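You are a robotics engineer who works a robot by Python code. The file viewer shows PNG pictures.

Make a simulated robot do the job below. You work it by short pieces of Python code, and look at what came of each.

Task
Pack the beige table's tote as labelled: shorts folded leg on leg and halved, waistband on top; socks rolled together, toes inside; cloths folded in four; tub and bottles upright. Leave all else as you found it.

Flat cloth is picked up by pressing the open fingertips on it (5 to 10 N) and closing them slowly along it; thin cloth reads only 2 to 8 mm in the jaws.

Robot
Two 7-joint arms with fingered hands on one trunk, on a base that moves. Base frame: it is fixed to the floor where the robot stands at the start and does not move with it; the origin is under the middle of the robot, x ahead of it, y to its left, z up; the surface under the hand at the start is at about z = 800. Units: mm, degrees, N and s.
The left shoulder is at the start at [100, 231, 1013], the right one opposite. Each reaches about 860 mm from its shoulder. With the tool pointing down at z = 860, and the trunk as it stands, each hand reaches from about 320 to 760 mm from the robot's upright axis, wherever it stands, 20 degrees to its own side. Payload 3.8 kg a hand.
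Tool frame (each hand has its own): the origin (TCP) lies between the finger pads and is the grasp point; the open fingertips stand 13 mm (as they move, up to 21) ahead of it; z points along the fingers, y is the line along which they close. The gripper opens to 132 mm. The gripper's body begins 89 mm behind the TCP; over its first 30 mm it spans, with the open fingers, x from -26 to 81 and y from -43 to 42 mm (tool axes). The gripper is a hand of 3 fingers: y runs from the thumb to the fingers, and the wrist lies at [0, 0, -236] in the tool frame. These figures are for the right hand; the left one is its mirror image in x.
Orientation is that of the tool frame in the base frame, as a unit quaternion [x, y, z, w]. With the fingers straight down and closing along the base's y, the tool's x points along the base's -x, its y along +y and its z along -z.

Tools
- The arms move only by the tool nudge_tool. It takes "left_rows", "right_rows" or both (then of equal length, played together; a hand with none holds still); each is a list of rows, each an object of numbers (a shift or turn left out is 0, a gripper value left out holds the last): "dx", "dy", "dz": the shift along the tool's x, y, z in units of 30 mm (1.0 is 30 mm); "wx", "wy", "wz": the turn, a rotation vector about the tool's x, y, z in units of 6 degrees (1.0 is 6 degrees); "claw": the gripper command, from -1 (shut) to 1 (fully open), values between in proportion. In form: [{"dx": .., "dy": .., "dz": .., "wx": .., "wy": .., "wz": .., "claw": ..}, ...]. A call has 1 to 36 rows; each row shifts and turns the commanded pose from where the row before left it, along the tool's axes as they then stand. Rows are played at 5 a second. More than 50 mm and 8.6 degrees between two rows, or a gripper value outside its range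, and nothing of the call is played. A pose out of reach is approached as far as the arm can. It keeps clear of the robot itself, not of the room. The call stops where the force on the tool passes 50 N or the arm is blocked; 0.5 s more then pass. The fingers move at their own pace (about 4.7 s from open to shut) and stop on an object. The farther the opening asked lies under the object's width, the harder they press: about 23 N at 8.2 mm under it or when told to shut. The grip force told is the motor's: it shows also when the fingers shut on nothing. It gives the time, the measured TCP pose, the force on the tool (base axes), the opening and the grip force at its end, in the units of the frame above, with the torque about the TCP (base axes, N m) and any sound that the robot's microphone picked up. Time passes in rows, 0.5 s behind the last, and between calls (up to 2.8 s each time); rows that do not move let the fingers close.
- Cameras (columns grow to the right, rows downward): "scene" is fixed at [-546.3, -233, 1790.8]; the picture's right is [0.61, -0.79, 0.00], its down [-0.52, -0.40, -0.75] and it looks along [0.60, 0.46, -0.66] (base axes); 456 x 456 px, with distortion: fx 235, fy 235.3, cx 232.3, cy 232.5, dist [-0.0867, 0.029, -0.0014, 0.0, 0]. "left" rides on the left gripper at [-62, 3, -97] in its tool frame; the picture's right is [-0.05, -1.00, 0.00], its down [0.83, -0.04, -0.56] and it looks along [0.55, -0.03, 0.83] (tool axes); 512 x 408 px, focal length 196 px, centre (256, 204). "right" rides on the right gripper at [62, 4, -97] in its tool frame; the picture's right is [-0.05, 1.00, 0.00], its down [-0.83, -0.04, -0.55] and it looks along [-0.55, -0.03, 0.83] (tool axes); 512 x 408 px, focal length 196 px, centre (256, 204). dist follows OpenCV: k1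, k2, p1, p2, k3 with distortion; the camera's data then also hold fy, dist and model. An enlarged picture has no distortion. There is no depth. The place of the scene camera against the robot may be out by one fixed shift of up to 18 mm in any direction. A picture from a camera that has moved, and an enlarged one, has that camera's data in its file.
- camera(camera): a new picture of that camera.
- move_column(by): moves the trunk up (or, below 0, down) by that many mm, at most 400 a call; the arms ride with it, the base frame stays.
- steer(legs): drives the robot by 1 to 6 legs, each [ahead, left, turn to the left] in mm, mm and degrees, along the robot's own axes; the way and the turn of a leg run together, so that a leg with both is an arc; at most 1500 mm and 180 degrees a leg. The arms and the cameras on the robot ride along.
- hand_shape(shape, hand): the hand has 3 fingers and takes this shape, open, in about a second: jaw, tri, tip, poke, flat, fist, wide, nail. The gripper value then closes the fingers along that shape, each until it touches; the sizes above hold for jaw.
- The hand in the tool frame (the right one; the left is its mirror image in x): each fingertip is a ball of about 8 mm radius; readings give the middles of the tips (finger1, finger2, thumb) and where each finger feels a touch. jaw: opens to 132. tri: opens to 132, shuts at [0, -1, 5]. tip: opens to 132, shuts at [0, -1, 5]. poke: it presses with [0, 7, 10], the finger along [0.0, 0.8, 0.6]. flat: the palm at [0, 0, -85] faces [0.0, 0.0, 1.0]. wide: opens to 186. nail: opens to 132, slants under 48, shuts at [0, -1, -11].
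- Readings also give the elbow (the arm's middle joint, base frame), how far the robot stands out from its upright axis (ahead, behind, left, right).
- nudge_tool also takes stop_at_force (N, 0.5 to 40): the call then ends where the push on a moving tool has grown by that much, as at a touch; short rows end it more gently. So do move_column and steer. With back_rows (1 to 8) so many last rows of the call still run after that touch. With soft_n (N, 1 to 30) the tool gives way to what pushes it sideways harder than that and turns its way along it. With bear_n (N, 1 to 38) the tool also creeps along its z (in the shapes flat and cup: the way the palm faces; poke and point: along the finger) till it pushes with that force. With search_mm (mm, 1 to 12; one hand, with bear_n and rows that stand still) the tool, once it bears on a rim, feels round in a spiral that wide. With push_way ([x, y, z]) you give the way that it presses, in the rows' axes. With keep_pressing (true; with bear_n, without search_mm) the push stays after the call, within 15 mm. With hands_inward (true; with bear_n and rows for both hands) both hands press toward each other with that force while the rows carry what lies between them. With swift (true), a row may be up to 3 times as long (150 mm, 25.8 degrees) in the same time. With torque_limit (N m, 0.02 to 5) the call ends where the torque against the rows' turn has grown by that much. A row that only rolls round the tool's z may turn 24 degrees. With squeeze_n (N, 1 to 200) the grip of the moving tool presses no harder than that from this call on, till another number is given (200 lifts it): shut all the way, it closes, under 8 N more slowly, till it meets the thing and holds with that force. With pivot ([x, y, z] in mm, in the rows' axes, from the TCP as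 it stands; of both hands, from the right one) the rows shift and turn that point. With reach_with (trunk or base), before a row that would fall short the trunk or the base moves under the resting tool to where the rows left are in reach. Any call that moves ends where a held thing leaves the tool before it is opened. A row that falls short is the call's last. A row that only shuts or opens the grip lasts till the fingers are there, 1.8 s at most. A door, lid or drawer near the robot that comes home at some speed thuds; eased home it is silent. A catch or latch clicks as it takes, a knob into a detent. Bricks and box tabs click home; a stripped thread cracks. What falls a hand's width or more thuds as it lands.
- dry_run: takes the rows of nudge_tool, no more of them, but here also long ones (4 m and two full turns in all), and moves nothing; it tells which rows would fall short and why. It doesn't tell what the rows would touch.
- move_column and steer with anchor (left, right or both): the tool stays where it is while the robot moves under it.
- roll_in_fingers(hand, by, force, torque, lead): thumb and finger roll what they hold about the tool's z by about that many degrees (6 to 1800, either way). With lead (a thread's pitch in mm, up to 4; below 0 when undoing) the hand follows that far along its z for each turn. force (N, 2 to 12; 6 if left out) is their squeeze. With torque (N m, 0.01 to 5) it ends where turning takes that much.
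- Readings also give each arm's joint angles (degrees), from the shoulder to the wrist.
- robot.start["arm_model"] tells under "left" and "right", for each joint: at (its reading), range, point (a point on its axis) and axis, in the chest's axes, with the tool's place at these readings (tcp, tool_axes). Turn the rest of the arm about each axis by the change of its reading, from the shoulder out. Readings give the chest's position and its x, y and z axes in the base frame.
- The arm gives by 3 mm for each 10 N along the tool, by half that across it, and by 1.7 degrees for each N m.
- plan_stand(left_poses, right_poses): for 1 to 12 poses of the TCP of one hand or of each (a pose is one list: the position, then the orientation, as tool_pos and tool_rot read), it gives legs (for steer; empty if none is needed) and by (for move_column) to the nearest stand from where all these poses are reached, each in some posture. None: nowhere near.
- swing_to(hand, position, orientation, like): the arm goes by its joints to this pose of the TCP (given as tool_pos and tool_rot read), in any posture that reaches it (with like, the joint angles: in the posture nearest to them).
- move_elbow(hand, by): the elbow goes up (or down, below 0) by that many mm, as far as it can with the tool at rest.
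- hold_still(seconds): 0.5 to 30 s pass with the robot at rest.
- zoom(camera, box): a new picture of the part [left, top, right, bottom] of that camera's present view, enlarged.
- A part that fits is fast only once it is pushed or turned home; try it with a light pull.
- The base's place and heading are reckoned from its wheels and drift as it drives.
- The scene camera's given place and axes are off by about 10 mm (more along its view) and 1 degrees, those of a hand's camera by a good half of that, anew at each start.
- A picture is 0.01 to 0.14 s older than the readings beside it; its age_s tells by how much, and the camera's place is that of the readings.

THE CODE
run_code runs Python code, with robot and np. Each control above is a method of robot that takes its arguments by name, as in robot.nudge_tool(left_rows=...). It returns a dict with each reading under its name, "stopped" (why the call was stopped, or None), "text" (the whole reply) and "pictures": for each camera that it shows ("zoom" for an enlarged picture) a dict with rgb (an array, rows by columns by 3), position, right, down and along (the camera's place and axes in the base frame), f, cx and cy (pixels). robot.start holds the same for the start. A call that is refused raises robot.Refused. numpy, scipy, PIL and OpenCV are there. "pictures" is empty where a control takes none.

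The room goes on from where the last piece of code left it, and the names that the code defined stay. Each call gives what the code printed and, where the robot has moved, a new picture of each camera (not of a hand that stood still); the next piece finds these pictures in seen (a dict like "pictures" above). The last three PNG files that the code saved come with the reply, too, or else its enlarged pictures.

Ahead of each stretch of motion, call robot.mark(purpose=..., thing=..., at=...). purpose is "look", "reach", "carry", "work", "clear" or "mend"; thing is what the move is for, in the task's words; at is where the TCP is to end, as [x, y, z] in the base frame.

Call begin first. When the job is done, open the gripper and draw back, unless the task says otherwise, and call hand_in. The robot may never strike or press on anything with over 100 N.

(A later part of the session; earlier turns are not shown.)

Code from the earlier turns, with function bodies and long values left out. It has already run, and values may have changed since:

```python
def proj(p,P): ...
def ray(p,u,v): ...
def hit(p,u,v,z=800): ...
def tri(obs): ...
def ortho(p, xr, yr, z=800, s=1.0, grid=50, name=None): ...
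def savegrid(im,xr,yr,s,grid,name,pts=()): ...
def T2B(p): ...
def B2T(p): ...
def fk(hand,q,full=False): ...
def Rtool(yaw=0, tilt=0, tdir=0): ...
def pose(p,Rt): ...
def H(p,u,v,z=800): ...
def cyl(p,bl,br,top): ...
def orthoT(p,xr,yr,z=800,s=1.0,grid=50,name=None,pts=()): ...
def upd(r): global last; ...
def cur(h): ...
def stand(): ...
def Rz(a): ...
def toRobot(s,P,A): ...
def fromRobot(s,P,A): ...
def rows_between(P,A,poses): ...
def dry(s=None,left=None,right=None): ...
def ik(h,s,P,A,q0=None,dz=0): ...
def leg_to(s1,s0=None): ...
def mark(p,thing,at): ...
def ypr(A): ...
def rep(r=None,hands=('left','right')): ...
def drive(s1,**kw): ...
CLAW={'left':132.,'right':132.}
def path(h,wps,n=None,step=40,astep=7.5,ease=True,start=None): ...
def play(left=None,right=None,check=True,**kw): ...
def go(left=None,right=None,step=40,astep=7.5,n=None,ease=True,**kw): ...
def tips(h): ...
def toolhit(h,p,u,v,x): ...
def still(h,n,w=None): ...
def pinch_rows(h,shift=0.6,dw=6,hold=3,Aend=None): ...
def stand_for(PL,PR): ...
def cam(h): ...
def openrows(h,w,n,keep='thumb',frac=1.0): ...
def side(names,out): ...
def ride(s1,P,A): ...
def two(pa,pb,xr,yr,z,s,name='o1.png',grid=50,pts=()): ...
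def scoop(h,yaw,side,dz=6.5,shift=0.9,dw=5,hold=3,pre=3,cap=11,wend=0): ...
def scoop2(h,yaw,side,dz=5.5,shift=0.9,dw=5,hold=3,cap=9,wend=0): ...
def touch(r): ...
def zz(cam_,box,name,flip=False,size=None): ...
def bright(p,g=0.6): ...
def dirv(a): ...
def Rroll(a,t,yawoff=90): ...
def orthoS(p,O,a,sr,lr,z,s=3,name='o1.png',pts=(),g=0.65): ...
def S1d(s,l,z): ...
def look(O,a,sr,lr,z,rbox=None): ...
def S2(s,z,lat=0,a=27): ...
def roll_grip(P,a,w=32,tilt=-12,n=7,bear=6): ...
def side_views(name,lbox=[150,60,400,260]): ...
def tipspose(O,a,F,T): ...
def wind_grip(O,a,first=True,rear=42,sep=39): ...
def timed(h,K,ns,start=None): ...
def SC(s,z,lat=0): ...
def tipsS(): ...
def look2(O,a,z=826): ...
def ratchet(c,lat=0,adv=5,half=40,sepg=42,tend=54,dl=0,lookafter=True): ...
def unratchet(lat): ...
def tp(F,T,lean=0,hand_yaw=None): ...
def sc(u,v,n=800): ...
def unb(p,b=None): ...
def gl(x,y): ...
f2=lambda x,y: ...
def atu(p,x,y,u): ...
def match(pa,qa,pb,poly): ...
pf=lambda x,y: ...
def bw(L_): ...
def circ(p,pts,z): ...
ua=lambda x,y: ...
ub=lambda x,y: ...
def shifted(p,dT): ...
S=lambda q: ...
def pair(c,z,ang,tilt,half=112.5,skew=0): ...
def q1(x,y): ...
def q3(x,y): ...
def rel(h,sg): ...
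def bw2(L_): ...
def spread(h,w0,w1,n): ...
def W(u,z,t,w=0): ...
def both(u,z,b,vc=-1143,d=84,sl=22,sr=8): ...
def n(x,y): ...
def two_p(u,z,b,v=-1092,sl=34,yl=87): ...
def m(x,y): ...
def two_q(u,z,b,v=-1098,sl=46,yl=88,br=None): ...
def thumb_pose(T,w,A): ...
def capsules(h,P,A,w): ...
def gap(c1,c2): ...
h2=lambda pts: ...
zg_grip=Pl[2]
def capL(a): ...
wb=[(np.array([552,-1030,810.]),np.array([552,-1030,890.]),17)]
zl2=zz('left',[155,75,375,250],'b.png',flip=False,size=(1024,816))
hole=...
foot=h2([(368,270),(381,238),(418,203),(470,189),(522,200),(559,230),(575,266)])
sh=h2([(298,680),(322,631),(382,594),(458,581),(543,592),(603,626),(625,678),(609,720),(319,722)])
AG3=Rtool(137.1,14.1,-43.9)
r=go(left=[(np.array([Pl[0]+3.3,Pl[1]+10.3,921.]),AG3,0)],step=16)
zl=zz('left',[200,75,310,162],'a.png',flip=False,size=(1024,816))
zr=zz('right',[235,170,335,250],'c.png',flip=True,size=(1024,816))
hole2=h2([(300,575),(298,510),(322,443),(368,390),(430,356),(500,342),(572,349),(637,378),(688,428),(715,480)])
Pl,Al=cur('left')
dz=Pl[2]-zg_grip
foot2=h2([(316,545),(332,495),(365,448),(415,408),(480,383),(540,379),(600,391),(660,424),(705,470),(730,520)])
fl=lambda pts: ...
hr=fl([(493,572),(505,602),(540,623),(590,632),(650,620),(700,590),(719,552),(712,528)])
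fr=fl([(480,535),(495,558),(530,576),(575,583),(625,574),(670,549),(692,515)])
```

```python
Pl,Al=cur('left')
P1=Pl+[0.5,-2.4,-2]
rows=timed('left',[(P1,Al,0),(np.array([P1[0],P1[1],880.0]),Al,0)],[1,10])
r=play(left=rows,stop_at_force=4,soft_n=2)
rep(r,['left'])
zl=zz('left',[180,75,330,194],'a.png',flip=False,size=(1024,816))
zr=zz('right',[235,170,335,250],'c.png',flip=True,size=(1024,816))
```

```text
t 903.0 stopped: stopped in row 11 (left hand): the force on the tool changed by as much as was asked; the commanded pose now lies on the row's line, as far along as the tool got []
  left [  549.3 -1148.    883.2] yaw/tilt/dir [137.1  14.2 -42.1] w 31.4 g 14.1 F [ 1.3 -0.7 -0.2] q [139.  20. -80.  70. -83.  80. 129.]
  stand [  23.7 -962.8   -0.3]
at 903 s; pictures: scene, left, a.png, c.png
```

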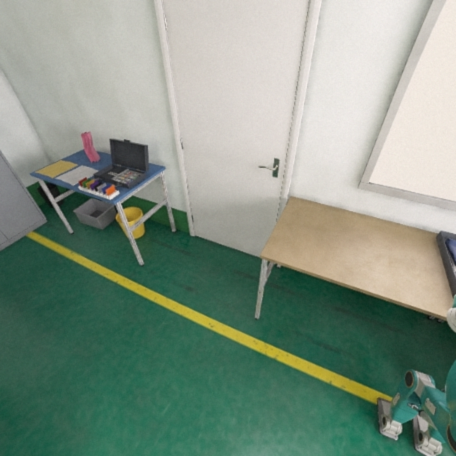

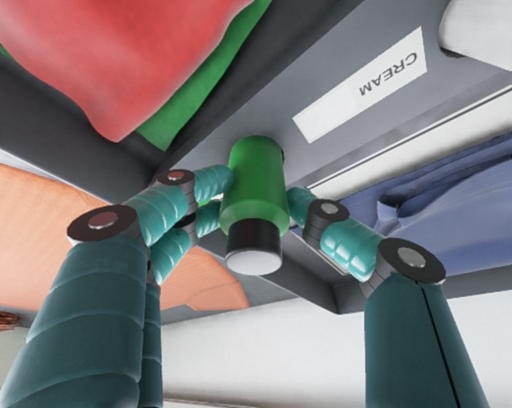

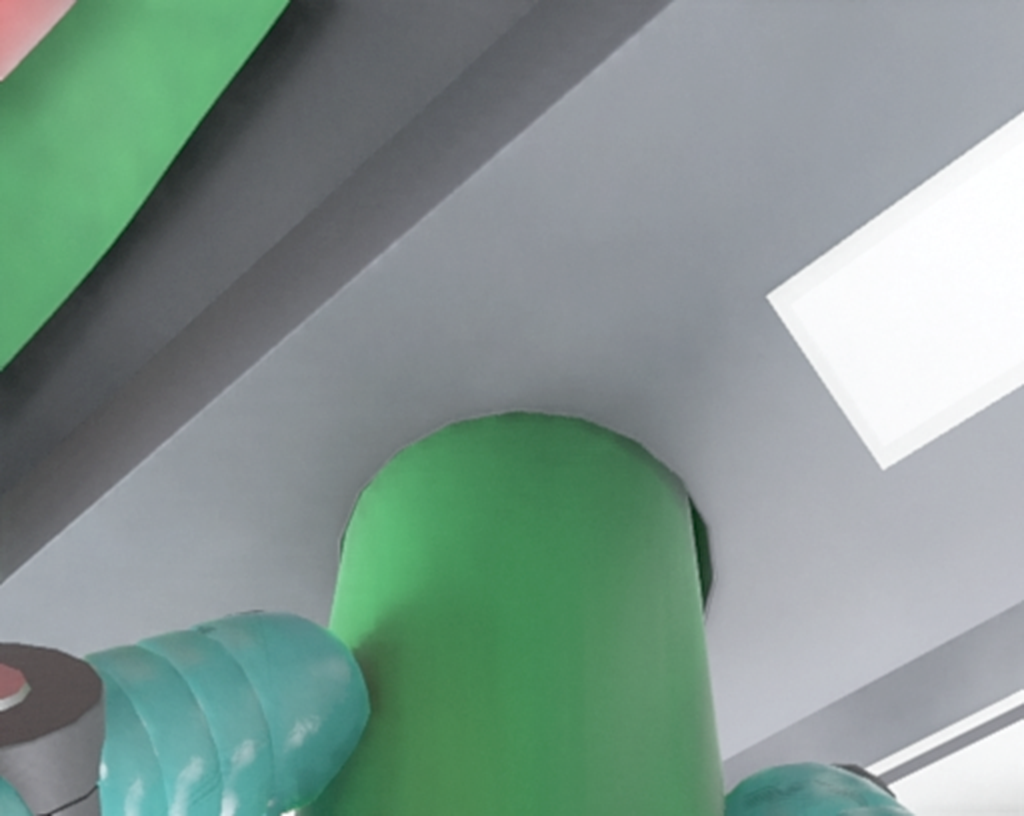

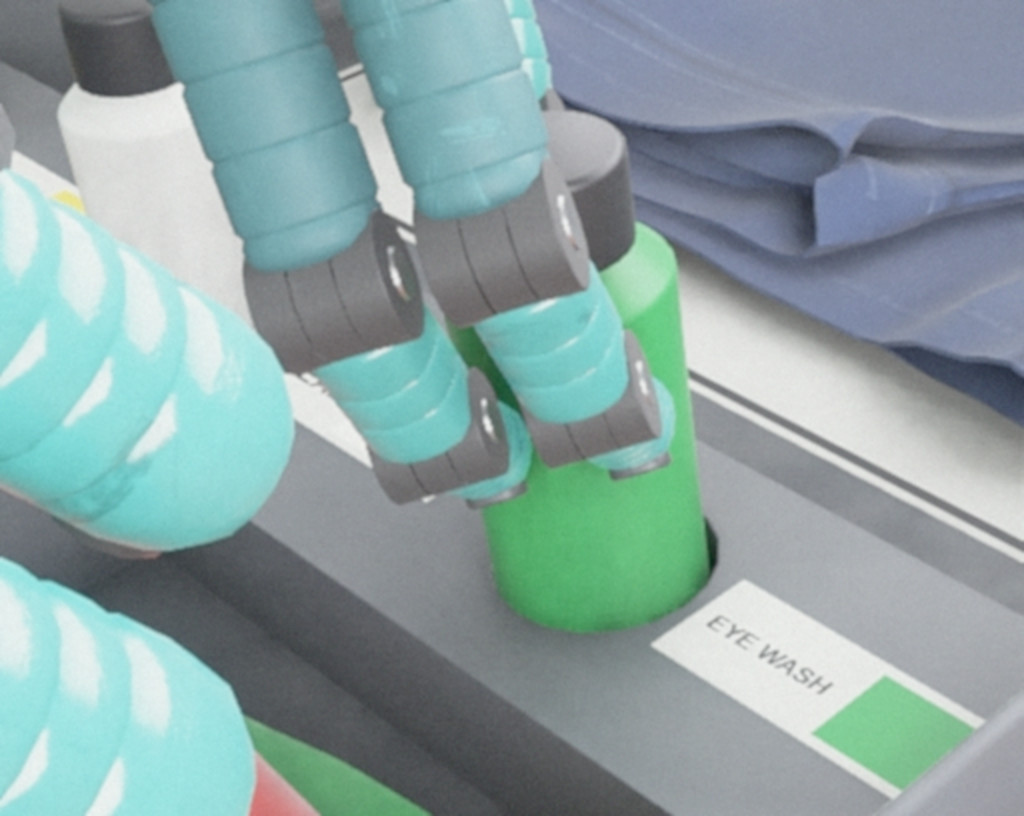

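```python
Pl,Al=cur('left')
L0=[(Pl,Al,40),(Pl,Al,52),(Pl+[0,0,2],Al,62)]
CL=CLAW['left']; CLAW['left']=62
L1=path('left',[(Pl+[-3,3,38],Al,70),(Pl+[-25,25,90],Al,85),(np.array([410,-985,1060.]),Rtool(165,6,-15),130)],step=35)
CLAW['left']=CL
Lr=L0+L1
gb=[(np.array([549,-1148,810.]),np.array([549,-1148,905.]),16)]
print([gap(capsules('left',*a),gb+wb)[0] for a in Lr[2:]])
mark('clear','bottles',Lr[-1][0])
r=play(left=Lr,squeeze_n=200)
rep(r)
zl=zz('left',[60,0,452,312],'a.png',flip=True,size=(1024,816))
zr=zz('right',[170,110,400,293],'c.png',flip=True,size=(1024,816))
```

```text
[np.float64(12.3), np.float64(14.0), np.float64(24.8), np.float64(47.4), np.float64(73.0), np.float64(89.2), np.float64(111.6), np.float64(138.3), np.float64(167.4), np.float64(193.5), np.float64(197.0)]
t 907.1 stopped: None []
  left [ 409.2 -984.7 1059.7] yaw/tilt/dir [165.1   6.1 -15.8] w 131.6 g 0.0 F [ 0.7 -0.5 -0.9] q [155.  45. -69.  98. -58. 102. 169.]
  right [  449.1 -1309.5   986.3] yaw/tilt/dir [44.6 19.9 44.5] w 67.6 g 0.1 F [-1.  -0.3 -0.5] q [  96.  120.  -38.  117.  126.  -84. -102.]
  stand [  23.7 -962.8   -0.3]
at 907 s; pictures: scene, left, a.png, c.png
```

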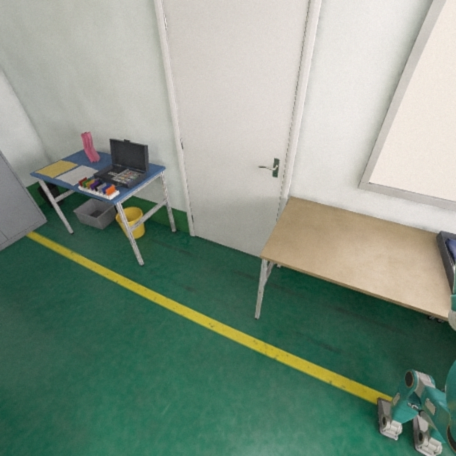

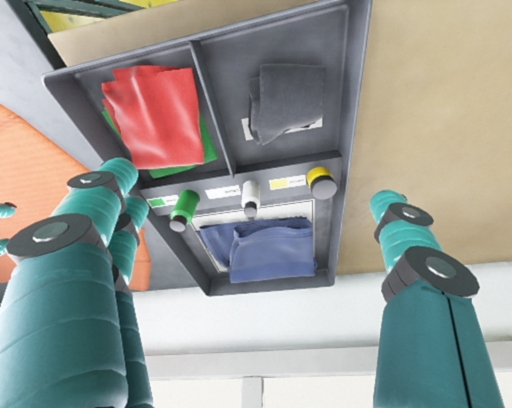

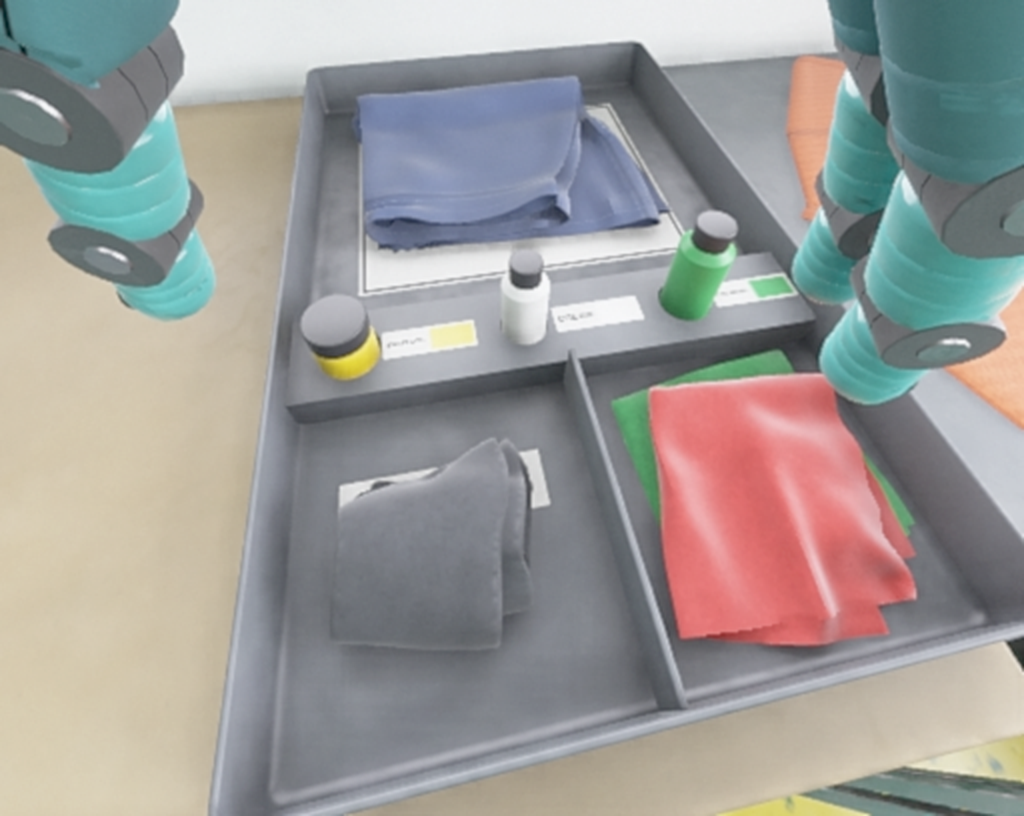

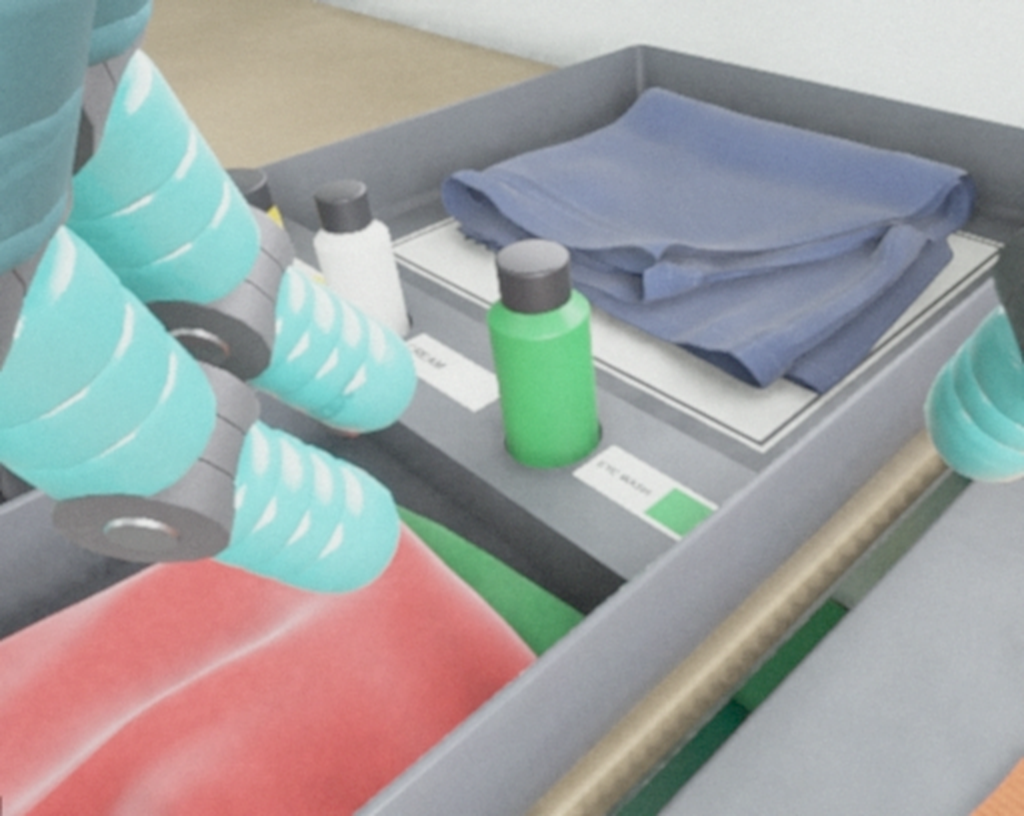

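```python
z1=zz('left',[225,52,345,148],'a.png',flip=True,size=(1024,816))
z2=zz('left',[80,55,240,182],'b.png',flip=True,size=(1024,816))
z3=zz('left',[180,180,340,307],'c.png',flip=True,size=(1024,816))
```

```text
at 907 s; pictures: a.png, b.png, c.png
```

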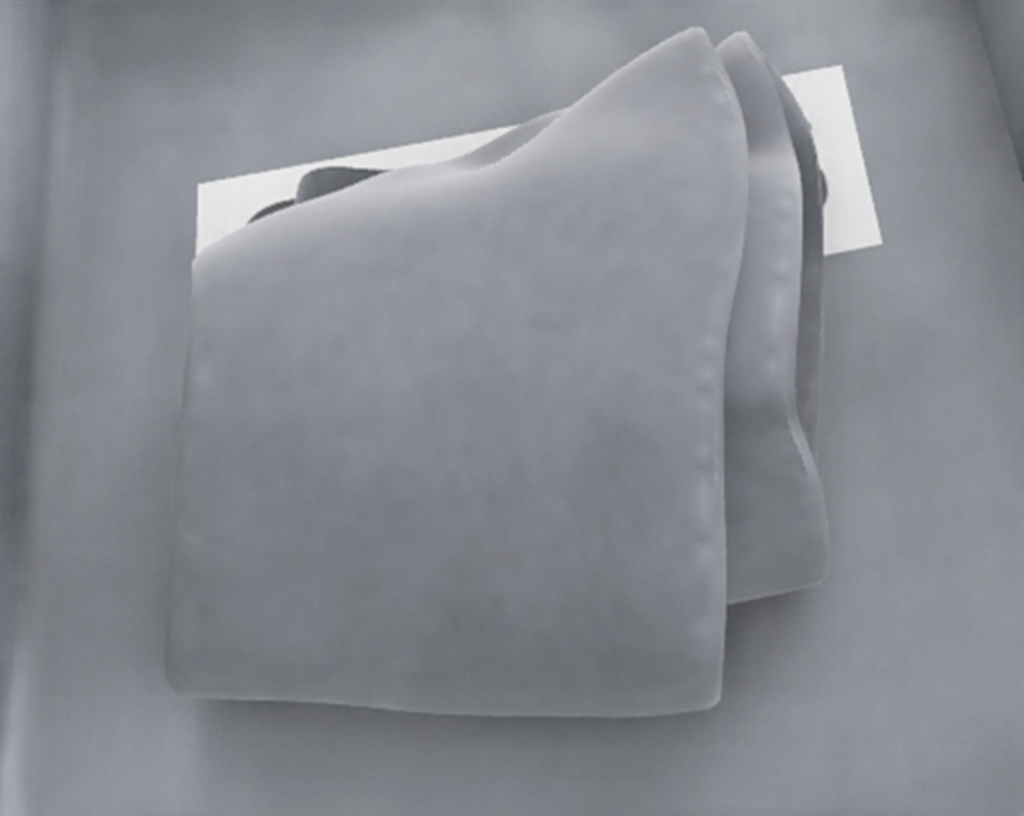

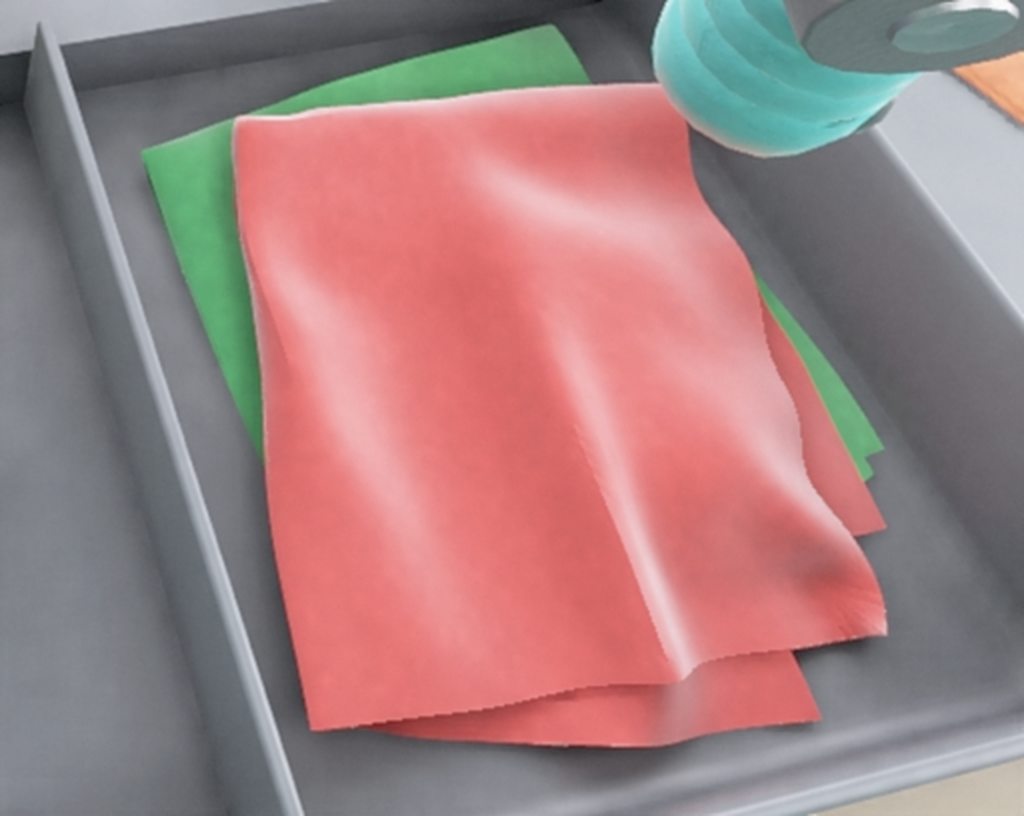

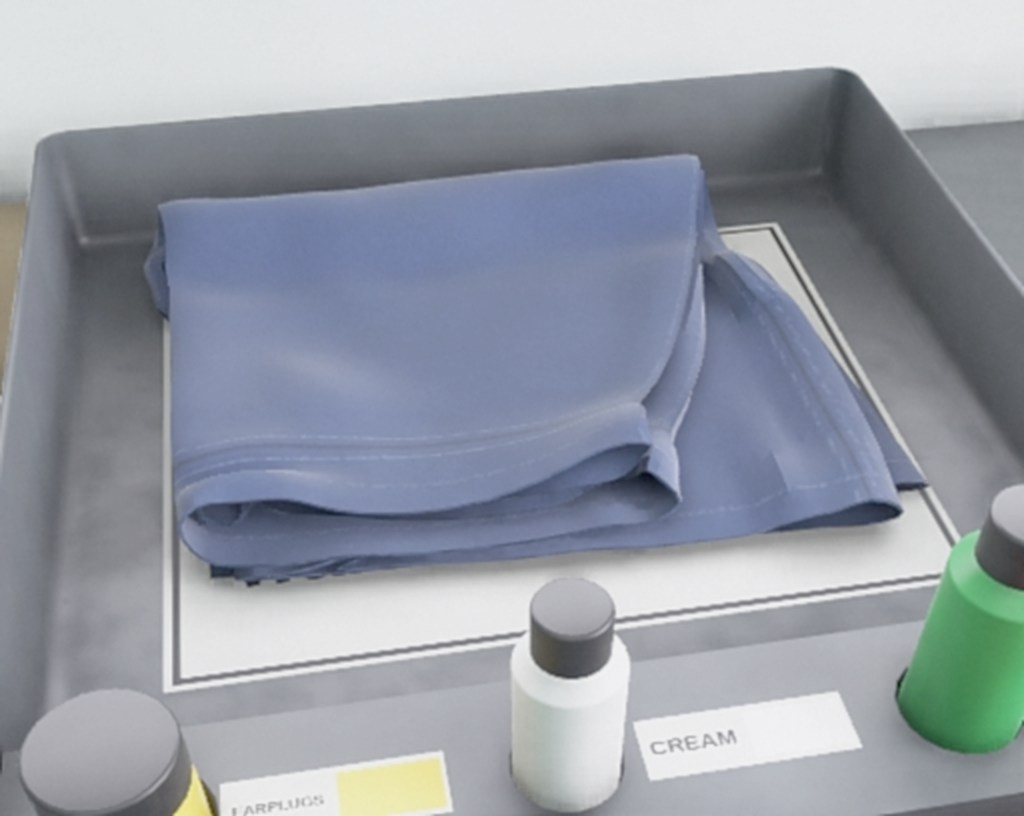

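Request:
hand_in()

```text
Handed in.
```

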